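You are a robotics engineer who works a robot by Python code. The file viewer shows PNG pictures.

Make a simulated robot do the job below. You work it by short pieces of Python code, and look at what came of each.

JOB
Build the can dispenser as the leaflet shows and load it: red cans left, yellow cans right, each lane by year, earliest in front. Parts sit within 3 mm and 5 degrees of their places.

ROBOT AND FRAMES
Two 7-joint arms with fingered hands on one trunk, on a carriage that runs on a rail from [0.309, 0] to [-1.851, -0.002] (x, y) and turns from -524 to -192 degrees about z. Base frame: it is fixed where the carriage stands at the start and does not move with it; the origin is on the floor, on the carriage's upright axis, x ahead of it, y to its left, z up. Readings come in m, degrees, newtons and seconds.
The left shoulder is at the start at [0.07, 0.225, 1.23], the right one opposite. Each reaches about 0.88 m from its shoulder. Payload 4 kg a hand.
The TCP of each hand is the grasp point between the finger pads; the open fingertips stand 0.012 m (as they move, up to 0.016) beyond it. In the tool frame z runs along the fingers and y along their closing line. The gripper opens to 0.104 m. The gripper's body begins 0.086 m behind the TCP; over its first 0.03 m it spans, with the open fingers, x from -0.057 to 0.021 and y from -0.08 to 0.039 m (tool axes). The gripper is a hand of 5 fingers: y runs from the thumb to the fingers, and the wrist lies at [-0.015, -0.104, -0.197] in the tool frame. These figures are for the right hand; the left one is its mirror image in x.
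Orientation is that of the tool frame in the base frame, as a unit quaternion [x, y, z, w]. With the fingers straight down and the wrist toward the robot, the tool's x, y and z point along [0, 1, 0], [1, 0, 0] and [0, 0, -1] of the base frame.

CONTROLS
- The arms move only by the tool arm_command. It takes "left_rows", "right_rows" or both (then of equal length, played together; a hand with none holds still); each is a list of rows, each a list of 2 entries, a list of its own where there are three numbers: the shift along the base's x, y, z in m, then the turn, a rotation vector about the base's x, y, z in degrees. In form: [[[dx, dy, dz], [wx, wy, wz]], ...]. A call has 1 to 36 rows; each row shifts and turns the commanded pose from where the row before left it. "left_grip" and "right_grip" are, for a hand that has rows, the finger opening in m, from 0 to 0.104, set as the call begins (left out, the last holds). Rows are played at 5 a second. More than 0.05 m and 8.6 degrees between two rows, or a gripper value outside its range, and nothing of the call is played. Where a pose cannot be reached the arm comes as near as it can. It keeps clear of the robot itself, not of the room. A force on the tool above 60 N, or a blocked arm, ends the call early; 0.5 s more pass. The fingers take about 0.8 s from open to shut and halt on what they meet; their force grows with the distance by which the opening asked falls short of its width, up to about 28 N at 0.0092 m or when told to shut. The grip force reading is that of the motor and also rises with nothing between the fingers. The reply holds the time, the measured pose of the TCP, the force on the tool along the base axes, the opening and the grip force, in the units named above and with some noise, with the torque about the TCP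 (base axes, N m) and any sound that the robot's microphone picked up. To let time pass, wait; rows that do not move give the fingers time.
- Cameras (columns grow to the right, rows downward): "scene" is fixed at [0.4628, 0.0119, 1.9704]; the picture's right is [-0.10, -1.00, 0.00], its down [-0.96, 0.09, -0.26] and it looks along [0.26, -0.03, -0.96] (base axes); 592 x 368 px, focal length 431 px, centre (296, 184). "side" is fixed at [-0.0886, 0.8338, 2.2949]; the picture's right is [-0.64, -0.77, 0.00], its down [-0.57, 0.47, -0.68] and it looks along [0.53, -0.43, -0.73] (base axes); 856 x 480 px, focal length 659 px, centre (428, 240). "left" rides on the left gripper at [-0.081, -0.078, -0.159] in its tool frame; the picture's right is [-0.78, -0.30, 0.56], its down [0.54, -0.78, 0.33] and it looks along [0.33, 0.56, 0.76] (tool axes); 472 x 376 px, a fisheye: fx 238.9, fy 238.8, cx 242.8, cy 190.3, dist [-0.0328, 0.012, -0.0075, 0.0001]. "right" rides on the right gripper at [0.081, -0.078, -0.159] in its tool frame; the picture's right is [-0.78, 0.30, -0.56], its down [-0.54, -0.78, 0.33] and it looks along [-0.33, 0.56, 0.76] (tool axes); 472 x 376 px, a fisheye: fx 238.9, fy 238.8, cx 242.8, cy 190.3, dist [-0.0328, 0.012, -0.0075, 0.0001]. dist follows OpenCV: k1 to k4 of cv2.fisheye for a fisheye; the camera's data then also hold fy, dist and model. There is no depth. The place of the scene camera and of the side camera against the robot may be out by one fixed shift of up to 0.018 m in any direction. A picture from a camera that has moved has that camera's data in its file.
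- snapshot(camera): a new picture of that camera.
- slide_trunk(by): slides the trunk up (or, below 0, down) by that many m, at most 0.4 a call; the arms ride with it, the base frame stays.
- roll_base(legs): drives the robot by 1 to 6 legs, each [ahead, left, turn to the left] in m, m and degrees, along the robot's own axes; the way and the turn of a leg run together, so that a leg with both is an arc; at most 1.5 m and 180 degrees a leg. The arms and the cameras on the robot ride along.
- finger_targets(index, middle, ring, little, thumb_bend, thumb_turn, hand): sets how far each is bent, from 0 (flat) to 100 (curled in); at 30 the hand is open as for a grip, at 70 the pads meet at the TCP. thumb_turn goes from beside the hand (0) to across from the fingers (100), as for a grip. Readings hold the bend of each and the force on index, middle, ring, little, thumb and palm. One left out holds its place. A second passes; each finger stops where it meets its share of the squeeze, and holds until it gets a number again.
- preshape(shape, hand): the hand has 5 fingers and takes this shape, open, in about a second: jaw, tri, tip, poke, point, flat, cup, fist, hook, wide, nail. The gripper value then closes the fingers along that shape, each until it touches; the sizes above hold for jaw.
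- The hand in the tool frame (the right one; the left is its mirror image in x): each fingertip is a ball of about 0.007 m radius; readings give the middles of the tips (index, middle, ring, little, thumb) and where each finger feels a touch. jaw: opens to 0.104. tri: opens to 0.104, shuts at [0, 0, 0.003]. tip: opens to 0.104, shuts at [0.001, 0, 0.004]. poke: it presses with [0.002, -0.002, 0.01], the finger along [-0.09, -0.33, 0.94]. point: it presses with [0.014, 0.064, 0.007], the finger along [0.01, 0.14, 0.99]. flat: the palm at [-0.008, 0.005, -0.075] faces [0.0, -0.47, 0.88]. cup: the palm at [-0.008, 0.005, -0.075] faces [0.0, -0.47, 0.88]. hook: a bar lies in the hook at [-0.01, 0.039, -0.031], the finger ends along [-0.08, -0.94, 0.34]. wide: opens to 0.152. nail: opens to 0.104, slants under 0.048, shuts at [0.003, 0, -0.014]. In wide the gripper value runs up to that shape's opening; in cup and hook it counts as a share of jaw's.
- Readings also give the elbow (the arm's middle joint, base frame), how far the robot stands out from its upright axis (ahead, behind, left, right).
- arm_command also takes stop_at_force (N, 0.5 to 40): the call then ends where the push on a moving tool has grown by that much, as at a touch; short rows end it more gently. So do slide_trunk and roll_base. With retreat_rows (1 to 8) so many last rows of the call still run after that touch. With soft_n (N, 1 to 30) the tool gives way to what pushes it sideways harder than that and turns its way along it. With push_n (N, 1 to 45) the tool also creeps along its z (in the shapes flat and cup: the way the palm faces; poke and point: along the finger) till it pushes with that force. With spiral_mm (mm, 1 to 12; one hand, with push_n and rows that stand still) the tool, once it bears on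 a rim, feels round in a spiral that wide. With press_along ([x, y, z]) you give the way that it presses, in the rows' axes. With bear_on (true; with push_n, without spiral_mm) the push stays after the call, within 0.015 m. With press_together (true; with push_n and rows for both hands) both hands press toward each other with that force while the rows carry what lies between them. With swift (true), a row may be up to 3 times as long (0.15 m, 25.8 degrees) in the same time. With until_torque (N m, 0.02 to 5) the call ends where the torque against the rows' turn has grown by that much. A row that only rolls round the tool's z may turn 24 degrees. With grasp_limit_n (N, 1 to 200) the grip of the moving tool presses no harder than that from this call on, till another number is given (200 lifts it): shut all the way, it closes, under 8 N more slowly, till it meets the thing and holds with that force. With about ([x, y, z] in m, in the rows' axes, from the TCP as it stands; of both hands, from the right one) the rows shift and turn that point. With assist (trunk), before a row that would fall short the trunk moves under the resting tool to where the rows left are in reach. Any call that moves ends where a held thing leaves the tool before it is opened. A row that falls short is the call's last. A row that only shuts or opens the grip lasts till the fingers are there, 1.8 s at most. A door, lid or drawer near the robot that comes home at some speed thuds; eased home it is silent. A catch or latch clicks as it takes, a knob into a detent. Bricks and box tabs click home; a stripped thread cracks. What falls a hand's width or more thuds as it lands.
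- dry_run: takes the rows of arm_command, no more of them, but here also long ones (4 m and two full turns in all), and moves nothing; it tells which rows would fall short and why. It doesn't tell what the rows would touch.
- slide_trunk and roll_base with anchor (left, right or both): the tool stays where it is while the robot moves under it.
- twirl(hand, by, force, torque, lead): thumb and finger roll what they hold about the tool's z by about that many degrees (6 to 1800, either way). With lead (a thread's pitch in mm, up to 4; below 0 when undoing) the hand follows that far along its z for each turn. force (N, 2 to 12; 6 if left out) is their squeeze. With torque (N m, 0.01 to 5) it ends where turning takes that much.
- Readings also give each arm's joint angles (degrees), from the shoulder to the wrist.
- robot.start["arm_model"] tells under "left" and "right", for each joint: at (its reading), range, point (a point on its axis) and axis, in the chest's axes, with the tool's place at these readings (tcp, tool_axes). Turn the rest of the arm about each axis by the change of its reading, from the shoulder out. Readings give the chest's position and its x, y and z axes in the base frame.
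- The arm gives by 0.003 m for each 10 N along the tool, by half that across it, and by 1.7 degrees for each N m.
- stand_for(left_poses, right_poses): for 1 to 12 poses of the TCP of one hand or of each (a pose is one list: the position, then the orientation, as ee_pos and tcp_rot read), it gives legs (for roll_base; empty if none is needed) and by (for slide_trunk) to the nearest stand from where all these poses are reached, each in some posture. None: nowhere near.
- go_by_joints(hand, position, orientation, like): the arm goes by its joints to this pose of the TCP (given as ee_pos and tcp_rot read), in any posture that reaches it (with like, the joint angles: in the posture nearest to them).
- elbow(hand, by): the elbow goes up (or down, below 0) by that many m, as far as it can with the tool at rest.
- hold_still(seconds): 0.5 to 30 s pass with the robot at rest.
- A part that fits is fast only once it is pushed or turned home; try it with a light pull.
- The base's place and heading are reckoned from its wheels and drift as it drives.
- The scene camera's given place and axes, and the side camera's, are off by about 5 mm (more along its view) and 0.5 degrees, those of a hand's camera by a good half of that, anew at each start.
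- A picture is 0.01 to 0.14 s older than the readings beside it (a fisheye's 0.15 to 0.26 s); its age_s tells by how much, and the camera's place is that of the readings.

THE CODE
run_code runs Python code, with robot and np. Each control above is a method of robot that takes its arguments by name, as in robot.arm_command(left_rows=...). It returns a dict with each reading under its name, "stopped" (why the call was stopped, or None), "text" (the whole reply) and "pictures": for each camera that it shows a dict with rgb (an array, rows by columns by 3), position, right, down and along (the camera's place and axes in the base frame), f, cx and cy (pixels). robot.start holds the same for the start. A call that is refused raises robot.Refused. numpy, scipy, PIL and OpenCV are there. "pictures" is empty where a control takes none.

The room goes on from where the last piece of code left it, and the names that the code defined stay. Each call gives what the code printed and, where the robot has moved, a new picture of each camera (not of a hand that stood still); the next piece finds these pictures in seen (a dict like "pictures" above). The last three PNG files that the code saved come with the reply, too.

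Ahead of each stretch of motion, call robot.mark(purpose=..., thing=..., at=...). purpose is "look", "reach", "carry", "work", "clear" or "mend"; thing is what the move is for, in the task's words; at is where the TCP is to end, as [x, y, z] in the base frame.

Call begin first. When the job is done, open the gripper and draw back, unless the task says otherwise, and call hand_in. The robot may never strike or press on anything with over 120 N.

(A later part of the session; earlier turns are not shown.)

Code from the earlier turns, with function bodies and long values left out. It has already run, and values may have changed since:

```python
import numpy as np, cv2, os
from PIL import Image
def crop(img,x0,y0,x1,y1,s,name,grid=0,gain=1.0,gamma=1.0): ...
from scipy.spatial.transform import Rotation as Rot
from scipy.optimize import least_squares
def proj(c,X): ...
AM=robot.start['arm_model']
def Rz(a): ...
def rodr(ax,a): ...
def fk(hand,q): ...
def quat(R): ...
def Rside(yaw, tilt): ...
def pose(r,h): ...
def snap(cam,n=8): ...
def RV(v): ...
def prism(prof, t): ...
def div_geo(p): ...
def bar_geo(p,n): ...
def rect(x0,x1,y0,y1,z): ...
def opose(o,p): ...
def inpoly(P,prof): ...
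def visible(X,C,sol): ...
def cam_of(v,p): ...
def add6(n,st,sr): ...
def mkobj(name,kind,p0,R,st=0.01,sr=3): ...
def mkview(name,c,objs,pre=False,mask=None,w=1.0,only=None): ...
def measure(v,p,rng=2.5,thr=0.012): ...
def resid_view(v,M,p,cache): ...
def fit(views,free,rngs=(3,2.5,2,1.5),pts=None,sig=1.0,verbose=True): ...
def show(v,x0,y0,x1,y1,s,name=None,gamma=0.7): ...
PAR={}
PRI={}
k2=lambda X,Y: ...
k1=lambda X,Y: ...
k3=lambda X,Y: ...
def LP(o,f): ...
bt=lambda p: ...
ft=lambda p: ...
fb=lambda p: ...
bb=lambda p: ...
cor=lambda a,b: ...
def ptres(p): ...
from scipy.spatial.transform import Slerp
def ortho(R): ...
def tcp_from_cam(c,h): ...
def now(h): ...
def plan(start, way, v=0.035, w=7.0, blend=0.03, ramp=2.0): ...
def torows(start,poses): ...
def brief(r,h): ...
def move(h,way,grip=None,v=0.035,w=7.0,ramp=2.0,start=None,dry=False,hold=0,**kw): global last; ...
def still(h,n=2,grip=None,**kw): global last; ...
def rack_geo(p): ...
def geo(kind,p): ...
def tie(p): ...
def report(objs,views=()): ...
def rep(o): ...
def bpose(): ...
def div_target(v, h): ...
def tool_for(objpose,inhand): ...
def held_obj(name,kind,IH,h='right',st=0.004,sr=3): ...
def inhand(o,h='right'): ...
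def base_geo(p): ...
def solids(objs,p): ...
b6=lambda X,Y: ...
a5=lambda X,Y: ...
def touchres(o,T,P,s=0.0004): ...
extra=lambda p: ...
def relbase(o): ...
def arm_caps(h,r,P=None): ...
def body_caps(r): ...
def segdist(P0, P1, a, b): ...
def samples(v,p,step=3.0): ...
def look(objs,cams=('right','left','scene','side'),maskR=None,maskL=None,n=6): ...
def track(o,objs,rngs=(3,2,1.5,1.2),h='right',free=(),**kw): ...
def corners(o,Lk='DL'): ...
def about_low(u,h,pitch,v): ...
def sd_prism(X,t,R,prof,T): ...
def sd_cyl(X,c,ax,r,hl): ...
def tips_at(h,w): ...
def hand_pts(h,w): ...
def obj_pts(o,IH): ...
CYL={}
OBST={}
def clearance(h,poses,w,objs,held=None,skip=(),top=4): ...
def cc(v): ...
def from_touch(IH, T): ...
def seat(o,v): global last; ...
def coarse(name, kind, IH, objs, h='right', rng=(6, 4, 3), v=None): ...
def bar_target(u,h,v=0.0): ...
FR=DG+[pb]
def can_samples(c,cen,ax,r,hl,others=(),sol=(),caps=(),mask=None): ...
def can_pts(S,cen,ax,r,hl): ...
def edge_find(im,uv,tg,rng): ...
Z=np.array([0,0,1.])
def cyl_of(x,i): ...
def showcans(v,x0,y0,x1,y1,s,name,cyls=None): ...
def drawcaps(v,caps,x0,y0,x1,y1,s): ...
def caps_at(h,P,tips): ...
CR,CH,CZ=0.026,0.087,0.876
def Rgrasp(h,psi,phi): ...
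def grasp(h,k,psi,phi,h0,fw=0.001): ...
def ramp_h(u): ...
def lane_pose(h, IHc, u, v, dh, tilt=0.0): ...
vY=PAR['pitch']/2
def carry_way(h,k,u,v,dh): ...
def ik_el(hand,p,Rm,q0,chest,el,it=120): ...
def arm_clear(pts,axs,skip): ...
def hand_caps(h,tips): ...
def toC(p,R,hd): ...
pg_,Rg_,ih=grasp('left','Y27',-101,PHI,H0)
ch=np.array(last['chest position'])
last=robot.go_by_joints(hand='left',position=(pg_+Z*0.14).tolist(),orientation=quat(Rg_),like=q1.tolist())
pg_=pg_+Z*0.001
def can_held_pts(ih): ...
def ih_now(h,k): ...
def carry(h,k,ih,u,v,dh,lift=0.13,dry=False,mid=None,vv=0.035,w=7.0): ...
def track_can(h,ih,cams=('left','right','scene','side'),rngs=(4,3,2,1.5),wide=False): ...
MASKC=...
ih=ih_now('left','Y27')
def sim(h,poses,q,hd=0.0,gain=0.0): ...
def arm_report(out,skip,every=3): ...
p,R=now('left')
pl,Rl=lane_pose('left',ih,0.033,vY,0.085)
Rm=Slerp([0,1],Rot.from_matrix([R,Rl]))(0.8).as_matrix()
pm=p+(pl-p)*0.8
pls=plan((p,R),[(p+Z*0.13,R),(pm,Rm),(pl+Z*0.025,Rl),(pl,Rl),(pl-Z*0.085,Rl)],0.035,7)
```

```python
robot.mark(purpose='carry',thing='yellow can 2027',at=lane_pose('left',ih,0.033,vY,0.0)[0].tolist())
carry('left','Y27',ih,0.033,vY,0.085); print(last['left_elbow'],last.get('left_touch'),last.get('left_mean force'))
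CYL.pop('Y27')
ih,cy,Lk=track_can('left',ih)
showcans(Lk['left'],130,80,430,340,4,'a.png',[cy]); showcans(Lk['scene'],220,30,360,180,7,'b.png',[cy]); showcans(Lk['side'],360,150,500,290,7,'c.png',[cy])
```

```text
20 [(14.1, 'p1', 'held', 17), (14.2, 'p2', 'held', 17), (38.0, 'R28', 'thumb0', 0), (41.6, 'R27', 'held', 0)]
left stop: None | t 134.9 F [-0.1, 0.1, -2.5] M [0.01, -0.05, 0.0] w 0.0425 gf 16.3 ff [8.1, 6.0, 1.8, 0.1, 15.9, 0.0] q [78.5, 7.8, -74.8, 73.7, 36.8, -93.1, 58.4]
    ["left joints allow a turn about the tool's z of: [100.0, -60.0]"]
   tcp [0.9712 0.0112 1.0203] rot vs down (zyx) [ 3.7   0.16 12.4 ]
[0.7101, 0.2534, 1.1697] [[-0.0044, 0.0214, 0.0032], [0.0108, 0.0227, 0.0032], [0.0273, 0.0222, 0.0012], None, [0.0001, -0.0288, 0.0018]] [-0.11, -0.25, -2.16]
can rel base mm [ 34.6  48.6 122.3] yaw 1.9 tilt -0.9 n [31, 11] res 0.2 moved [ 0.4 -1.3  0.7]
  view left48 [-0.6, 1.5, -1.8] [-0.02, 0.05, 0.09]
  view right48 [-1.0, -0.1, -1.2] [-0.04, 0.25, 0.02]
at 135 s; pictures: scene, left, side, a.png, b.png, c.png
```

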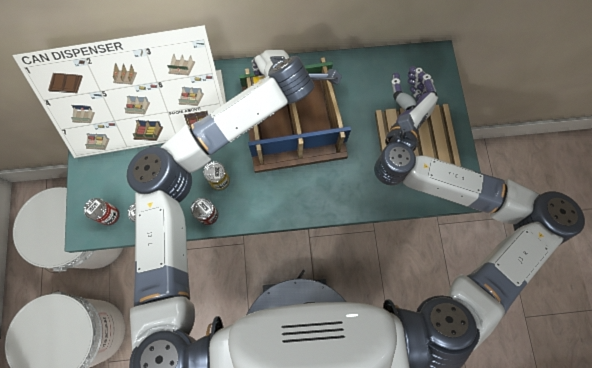

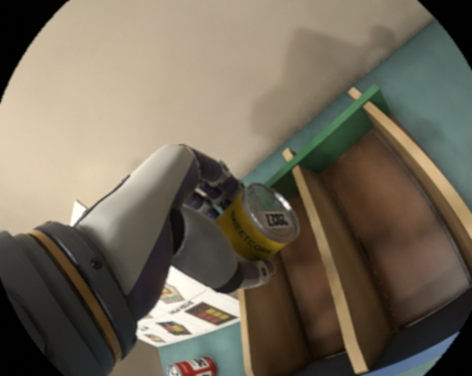

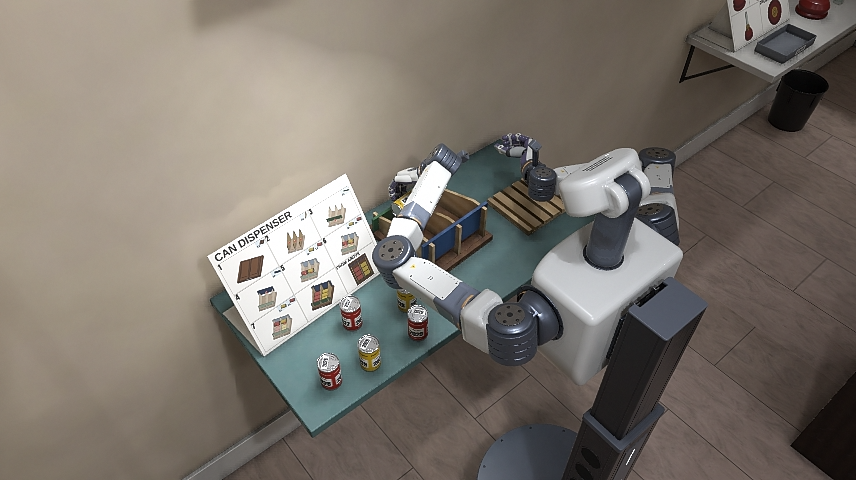

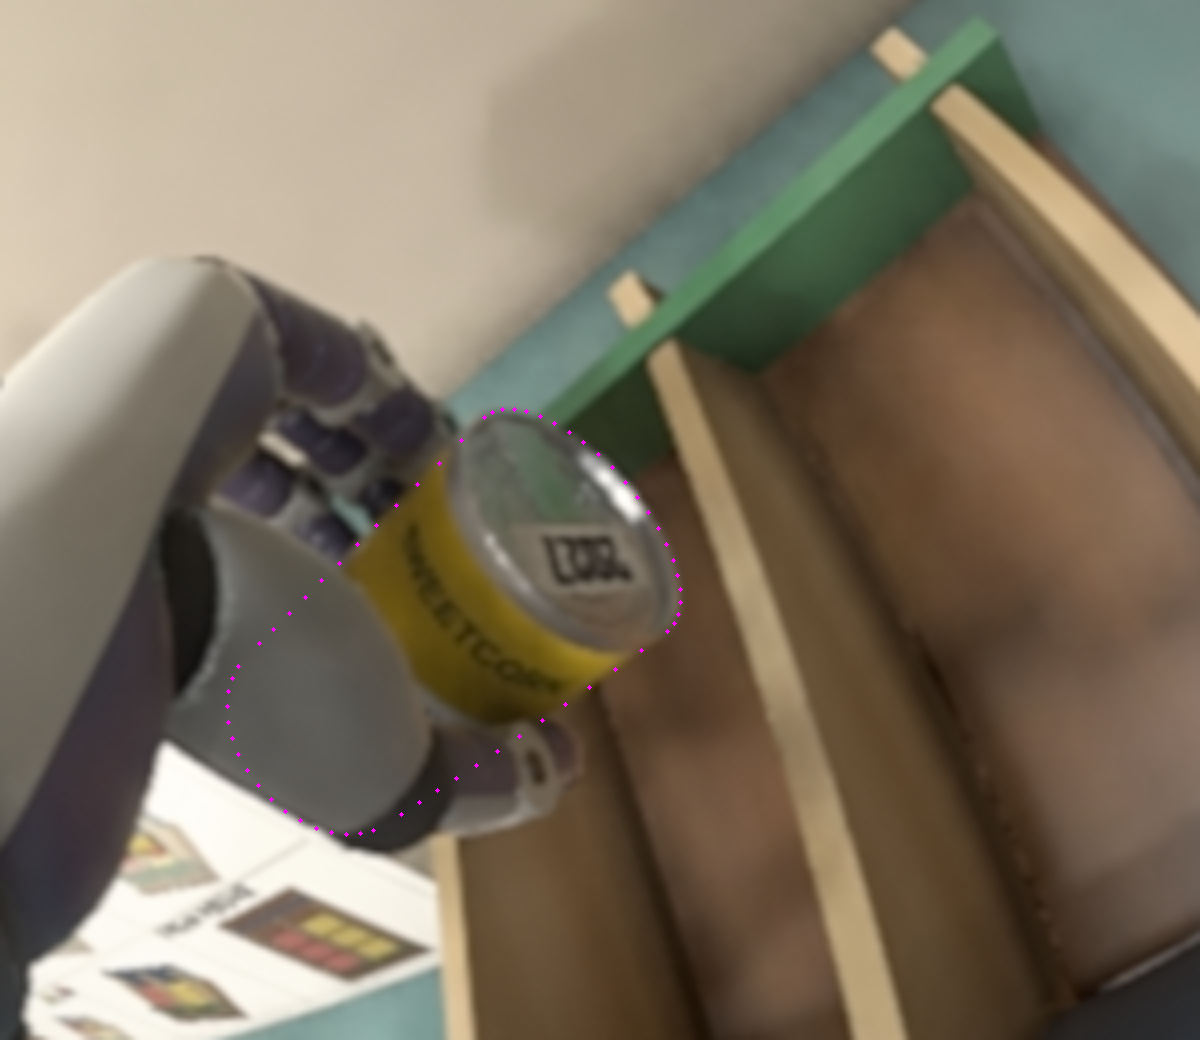

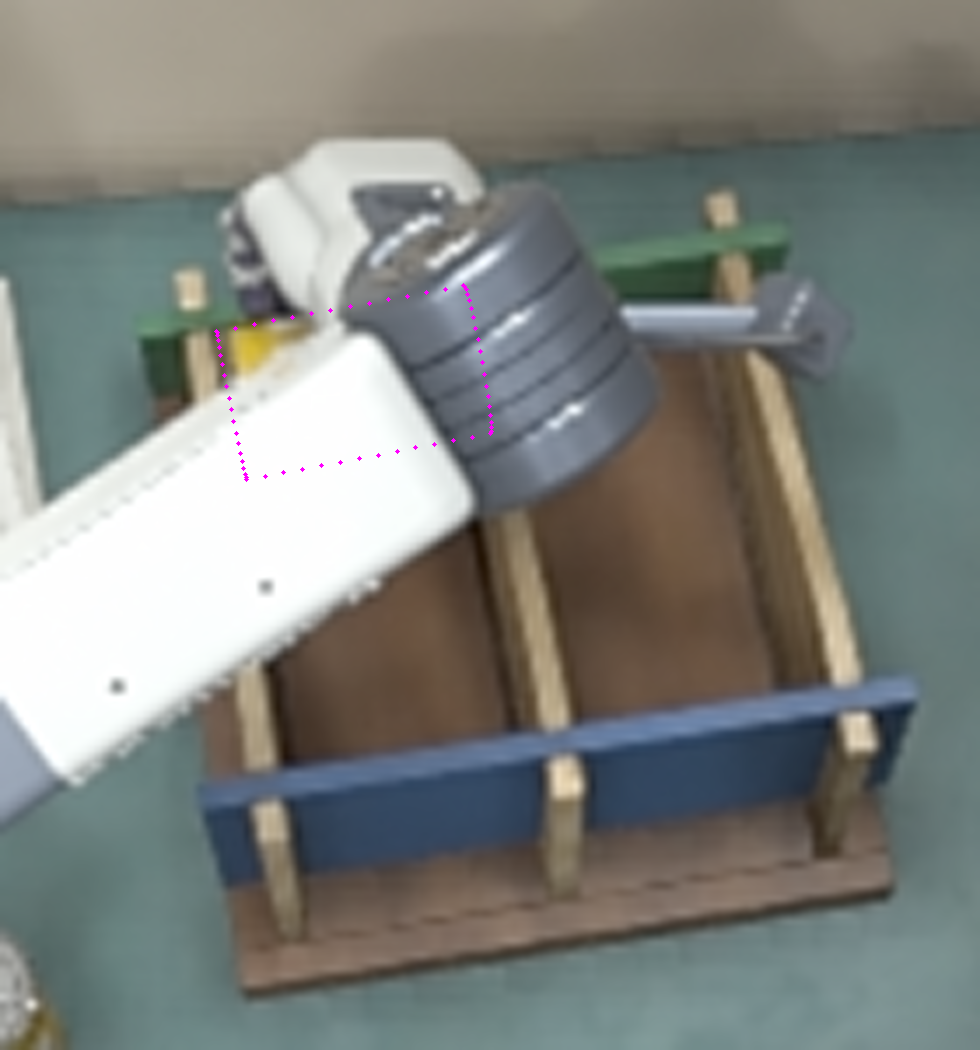

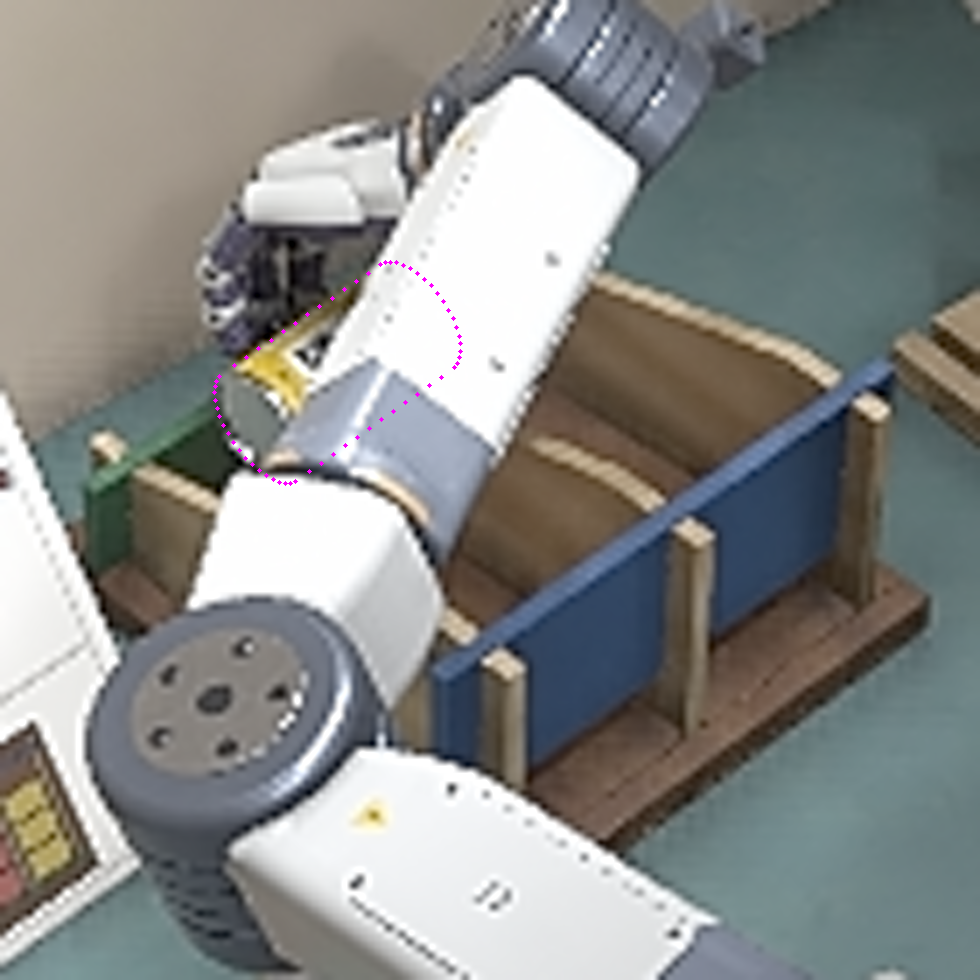

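```python
import inspect
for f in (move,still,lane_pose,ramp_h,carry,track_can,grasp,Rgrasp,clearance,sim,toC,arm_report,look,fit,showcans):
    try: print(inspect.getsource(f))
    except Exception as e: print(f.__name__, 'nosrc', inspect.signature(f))
print(ih, cy)
print(now('left')); print(now('right'))
print(CYL)
```

```text
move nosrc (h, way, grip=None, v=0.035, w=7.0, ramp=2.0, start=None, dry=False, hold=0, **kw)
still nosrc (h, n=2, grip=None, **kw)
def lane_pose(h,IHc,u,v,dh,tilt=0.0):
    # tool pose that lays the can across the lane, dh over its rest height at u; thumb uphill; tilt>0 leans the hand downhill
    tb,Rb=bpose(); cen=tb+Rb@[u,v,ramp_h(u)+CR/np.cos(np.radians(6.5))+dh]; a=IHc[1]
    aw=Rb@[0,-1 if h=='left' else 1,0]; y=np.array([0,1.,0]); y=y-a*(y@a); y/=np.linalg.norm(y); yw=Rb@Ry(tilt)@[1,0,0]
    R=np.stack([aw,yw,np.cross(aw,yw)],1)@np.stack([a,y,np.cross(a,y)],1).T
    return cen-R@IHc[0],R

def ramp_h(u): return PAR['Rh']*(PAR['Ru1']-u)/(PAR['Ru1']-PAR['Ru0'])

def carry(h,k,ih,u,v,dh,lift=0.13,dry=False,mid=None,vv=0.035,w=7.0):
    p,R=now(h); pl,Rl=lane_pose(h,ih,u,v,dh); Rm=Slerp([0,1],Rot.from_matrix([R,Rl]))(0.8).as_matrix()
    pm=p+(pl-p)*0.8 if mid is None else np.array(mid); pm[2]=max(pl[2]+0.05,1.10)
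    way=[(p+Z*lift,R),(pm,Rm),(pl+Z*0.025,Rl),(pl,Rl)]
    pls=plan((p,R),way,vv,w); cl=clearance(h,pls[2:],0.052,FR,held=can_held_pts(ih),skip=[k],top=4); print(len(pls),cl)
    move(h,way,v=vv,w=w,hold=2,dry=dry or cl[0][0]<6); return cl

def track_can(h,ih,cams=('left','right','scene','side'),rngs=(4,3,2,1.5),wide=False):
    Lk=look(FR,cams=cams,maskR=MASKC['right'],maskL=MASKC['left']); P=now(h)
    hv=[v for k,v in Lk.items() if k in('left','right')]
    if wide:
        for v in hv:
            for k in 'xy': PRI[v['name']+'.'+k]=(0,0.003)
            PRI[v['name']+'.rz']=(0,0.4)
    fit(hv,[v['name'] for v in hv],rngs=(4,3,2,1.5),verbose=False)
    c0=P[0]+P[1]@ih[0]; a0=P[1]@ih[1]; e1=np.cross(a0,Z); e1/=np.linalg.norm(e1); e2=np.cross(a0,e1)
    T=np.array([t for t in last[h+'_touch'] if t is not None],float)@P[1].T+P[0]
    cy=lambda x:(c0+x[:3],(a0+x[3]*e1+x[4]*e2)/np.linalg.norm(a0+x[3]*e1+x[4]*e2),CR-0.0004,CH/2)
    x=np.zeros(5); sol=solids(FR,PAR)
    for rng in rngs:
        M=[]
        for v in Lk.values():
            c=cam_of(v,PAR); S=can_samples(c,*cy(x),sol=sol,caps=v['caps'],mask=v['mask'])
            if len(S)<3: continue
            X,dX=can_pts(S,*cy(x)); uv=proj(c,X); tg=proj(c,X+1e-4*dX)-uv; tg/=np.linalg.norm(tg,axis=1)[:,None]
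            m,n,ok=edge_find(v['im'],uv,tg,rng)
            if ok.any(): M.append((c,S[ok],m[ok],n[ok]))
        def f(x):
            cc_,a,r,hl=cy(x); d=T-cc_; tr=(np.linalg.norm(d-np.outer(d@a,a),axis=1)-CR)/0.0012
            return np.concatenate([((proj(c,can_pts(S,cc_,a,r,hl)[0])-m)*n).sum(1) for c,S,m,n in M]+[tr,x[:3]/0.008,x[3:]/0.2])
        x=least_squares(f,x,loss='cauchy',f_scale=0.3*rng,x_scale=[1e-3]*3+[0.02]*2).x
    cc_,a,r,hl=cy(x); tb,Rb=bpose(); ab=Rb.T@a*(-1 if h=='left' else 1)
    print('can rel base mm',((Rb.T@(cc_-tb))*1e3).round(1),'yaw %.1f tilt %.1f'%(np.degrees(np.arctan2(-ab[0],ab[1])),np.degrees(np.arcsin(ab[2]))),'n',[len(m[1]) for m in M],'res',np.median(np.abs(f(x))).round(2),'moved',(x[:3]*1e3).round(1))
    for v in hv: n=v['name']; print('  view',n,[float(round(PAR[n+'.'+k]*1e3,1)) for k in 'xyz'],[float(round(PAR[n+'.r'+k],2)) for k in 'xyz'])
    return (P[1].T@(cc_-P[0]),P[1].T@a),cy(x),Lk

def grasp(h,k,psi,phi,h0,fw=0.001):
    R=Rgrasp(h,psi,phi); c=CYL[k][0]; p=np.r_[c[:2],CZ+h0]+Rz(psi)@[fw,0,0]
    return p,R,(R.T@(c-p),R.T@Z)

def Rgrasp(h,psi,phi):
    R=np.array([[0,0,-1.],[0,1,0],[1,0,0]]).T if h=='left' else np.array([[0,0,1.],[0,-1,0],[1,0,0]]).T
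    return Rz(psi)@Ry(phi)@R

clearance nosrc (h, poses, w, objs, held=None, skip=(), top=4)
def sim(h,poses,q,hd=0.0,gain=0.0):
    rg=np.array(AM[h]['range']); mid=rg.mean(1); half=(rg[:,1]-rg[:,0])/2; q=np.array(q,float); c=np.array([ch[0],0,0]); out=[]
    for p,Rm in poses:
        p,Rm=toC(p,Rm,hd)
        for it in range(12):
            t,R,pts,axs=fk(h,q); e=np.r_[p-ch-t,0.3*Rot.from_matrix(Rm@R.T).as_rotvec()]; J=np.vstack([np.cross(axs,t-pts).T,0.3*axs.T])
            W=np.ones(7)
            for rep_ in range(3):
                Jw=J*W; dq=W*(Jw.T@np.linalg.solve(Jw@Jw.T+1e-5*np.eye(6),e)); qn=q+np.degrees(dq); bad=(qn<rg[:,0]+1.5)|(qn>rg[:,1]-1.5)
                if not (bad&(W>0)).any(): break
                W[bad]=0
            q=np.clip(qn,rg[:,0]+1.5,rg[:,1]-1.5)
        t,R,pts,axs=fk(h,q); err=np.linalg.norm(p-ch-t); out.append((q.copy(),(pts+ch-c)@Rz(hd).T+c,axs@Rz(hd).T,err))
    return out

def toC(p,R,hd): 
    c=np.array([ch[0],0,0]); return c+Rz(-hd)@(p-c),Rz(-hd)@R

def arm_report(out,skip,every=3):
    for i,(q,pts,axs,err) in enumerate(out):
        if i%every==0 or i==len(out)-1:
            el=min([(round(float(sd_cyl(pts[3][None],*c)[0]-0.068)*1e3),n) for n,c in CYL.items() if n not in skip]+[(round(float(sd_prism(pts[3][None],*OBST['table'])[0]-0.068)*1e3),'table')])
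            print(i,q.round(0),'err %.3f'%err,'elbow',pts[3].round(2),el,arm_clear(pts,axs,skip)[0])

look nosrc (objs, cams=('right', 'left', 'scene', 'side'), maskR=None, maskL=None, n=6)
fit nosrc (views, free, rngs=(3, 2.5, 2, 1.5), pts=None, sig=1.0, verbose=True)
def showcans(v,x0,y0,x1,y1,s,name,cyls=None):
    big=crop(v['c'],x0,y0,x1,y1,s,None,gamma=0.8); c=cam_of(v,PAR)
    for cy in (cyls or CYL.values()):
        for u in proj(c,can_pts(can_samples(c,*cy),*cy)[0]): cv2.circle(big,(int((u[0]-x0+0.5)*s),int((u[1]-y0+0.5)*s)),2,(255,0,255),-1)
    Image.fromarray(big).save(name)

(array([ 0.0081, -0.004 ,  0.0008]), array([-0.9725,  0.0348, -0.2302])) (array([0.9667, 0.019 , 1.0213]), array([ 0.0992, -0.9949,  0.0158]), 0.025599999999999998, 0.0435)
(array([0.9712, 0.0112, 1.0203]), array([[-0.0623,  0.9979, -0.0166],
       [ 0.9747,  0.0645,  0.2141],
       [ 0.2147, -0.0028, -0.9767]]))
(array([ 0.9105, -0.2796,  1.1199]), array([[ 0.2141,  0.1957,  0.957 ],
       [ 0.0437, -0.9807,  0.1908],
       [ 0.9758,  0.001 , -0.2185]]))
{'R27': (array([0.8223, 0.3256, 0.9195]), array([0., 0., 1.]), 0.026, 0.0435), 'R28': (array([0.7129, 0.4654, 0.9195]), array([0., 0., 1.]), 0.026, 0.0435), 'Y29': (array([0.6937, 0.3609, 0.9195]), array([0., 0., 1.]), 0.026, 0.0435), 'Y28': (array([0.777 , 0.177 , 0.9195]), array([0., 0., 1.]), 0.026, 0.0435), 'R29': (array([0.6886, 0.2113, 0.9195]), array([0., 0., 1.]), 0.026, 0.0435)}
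at 135 s; pictures: none, as the robot has not moved
```

```python
ih2,cy2,Lk=track_can('left',ih)
print(Lk.keys())
for k in Lk: print(k, Lk[k]['c']['rgb'].shape)
showcans(Lk['left'],100,60,400,340,3,'a.png',[cy2])
showcans(Lk['right'],60,40,400,340,3,'b.png',[cy2])
Image.fromarray(Lk['scene']['c']['rgb']).resize((1184,736)).save('c.png')
pl,Rl=lane_pose('left',ih2,0.033,vY,0)
print(pl,Rl)
pls=plan(now('left'),[(pl,Rl)],0.02,5)
print(clearance('left',pls,0.052,FR,held=None,top=6))
print(clearance('left',[(pl+Z*z,Rl) for z in np.arange(0,0.1,0.01)],0.064,FR,held=None,top=6))
print(last['left_touch'] if 'left_touch' in last else last.keys())
```

```text
can rel base mm [ 34.5  48.5 122.6] yaw 1.8 tilt -1.2 n [32, 11] res 0.21 moved [-0.1 -0.1  0.3]
  view left49 [-0.6, 1.5, -1.8] [-0.02, 0.05, 0.09]
  view right49 [-1.0, -0.1, -1.2] [-0.04, 0.24, 0.02]
dict_keys(['left', 'right', 'scene', 'side'])
left (376, 472, 3)
right (376, 472, 3)
scene (368, 592, 3)
side (480, 856, 3)
[0.9693 0.0135 0.9316] [[-0.0322  0.9995 -0.0078]
 [ 0.9714  0.0331  0.2351]
 [ 0.2352  0.     -0.972 ]]
[(7.1, 'pg', 'index0', 6), (8.7, 'p2', 'index0', 6), (10.5, 'p1', 'little2', 6), (11.8, 'base', 'thumb2', 6), (41.7, 'table', 'index2', 6), (52.0, 'p3', 'camera', 6)]
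[(4.4, 'pg', 'ring1', 0), (9.0, 'p2', 'index0', 0), (10.8, 'p1', 'little2', 0), (11.2, 'base', 'thumb2', 0), (41.9, 'table', 'index2', 0), (52.0, 'p3', 'camera', 0)]
[[-0.0044, 0.0214, 0.0032], [0.0108, 0.0227, 0.0032], [0.0273, 0.0222, 0.0012], None, [0.0001, -0.0288, 0.0018]]
at 135 s; pictures: a.png, b.png, c.png
```

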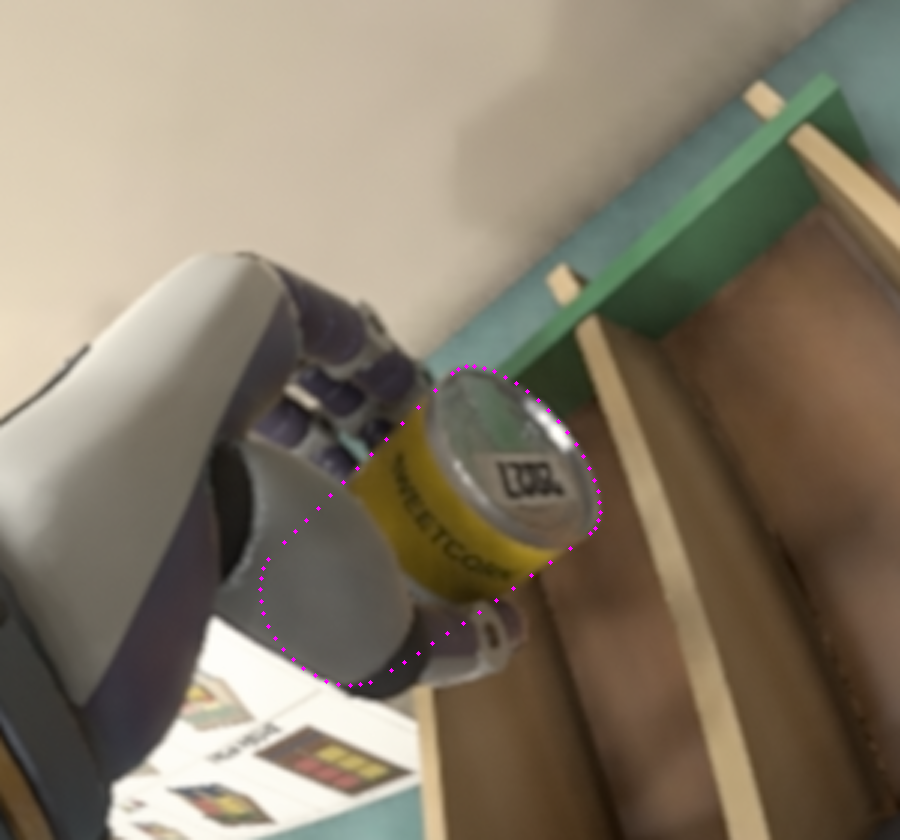

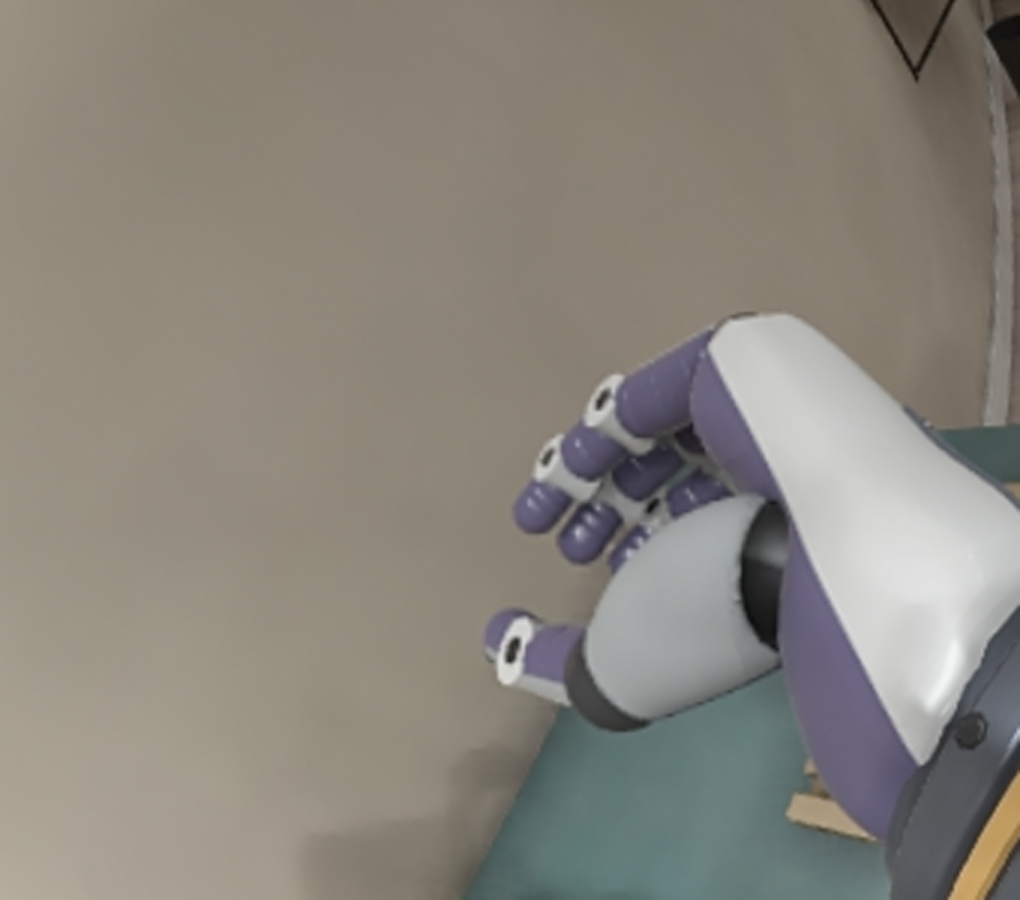

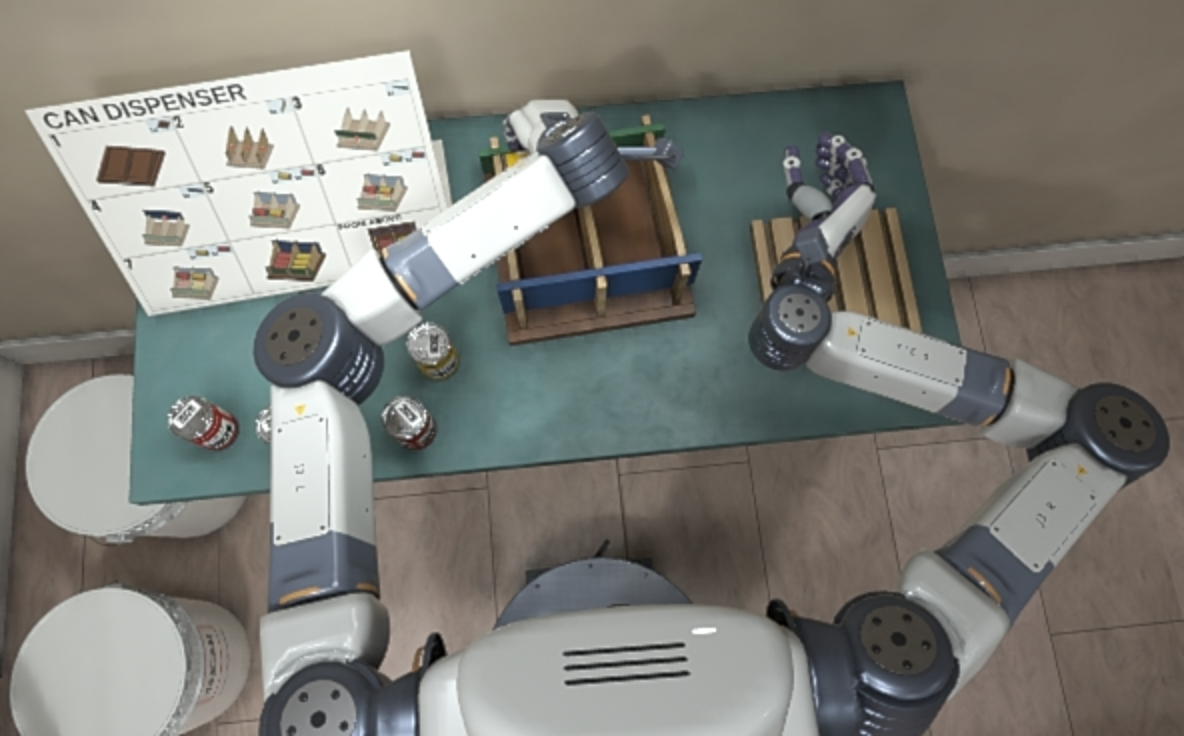

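```python
ih=ih2
pl,Rl=lane_pose('left',ih,0.032,vY+0.0004,0)
robot.mark(purpose='carry',thing='yellow 2027 can',at=pl.round(4).tolist())
r=move('left',[(pl+Z*0.078,Rl),(pl-Z*0.002,Rl)],v=0.006,w=2,ramp=1,stop_at_force=3.0)
print(r['text'][:900])
print(now('left')[0]-pl)
```

```text
left stop: stopped in row 17 (left hand): the force on the tool changed by as much as was asked; the commanded pose now lies on the row's line, as far along as the tool got | t 139.5 F [1.2, -0.2, -1.1] M [0.01, 0.03, -0.03] w 0.0416 gf 15.4 ff [7.9, 5.9, 2.7, 0.0, 16.2, 0.1] q [71.2, 8.2, -79.1, 72.1, 31.2, -85.8, 60.3]
    ["left joints allow a turn about the tool's z of: [100.0, -60.0]", "stopped in row 17 (left hand): the force on the tool changed by as much as was asked; the commanded pose now lies on the row's line, as far along as the tool got"]
   tcp [0.9675 0.0151 0.9332] rot vs down (zyx) [ 1.98 -0.08 13.64]
clock: 139.5
left_ee_pos: [0.9673, 0.0146, 0.9343]
left_tcp_rot: [0.69, 0.715, 0.082, -0.085]
left_contact_force: [1.2, -0.2, -1.1]
left_moment: [0.01, 0.03, -0.03]
left_gripper_width: 0.0416
left_grasp_force: 15.4
left_shape: jaw
left_bend: [55.0, 55.0, 55.0, 60.0, 53.0, 100.0]
left_finger forces: [7.9, 5.9, 2.7, 0.0, 16.2, 0.1]
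left_fingertips: [[-0.0048, 0.0254, 0.0035], [0.0121, 0.0272, 0.0043], [0.0271, 0.027, -0.0007], [0.0429, 0.023, -0.0122], [-0.001, -0.0343, 0.0028]]
left_touch: [[-0.005, 0.0216, 0.0027], [0.011, 0.0215, 0.0031], [0.027, 0.0217, 0.0005], -, [-0.0008, -0.0291, 0.0022]]
left_joint angles: [71.2, 8.2, -79.1, 72.1, 31.2, -85.8, 60.3]
left_elbow: [0.6987, 0.2532, 1.1316]
right_ee_pos: [0.9112, -0.2796, 1.1192]
right_tcp_rot: [0.776, 0.077, 0.623, -0.061]
right_contact_force: [-0.7, -0.2, 0.4]
right_moment: [0.0, -0.01, -0.01]
right_gripper_width: 0.0228
right_grasp_
[-0.0008  0.0013  0.0016]
at 140 s; pictures: scene, left, side
```

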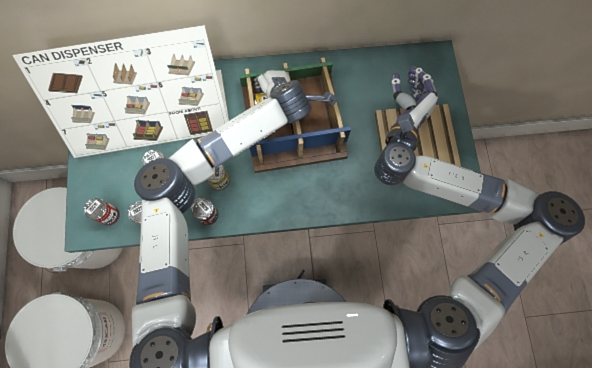

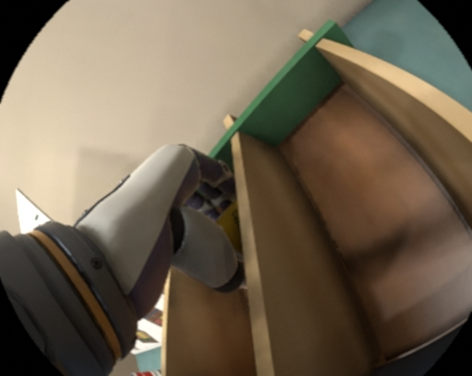

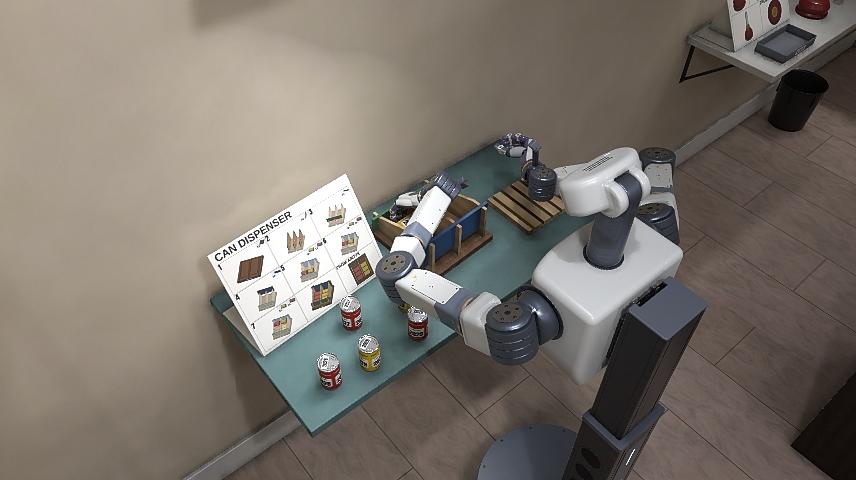

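```python
p,R=now('left')
print(clearance('left',[(p+Z*z,R) for z in np.arange(0,0.1,0.01)],0.063,FR,held=None,top=4))
robot.mark(purpose='clear',thing='yellow 2027 can',at=(p+Z*0.11).round(4).tolist())
r=still('left',4,grip=0.063)
r=move('left',[(p+Z*0.11,R)],v=0.02,w=3,ramp=3,hold=1)
Lk=look(FR,maskR=MASKC['right'],maskL=MASKC['left'])
crop(Lk['left']['c'],100,60,400,340,3,'a.png',gamma=0.8)
crop(Lk['scene']['c'],220,40,380,190,6,'b.png',gamma=0.8)
```

```text
[(6.5, 'pg', 'ring1', 0), (8.9, 'p1', 'little2', 0), (10.9, 'p2', 'thumb0', 0), (12.7, 'base', 'thumb2', 0)]
left stop: None | t 141.1 F [0.3, -0.4, -0.3] M [0.02, 0.0, -0.01] w 0.0647 gf 0.1 ff [0.1, 0.1, 0.0, 0.0, 0.1, 0.0] q [71.1, 8.3, -79.1, 72.3, 31.2, -85.9, 60.4]
    ["left joints allow a turn about the tool's z of: [100.0, -60.0]"]
   tcp [0.9687 0.0152 0.9331] rot vs down (zyx) [ 2.06 -0.04 13.6 ]
left stop: None | t 143.2 F [0.0, -1.0, 0.0] M [0.0, 0.0, 0.01] w 0.0648 gf 0.1 ff [0.0, 0.1, 0.0, 0.0, 0.0, 0.1] q [79.9, 8.3, -73.5, 75.6, 37.3, -95.2, 56.0]
    ["left joints allow a turn about the tool's z of: [110.0, -70.0]"]
   tcp [0.9659 0.0151 1.042 ] rot vs down (zyx) [ 2.01 -0.09 13.57]
at 143 s; pictures: scene, left, side, a.png, b.png
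```

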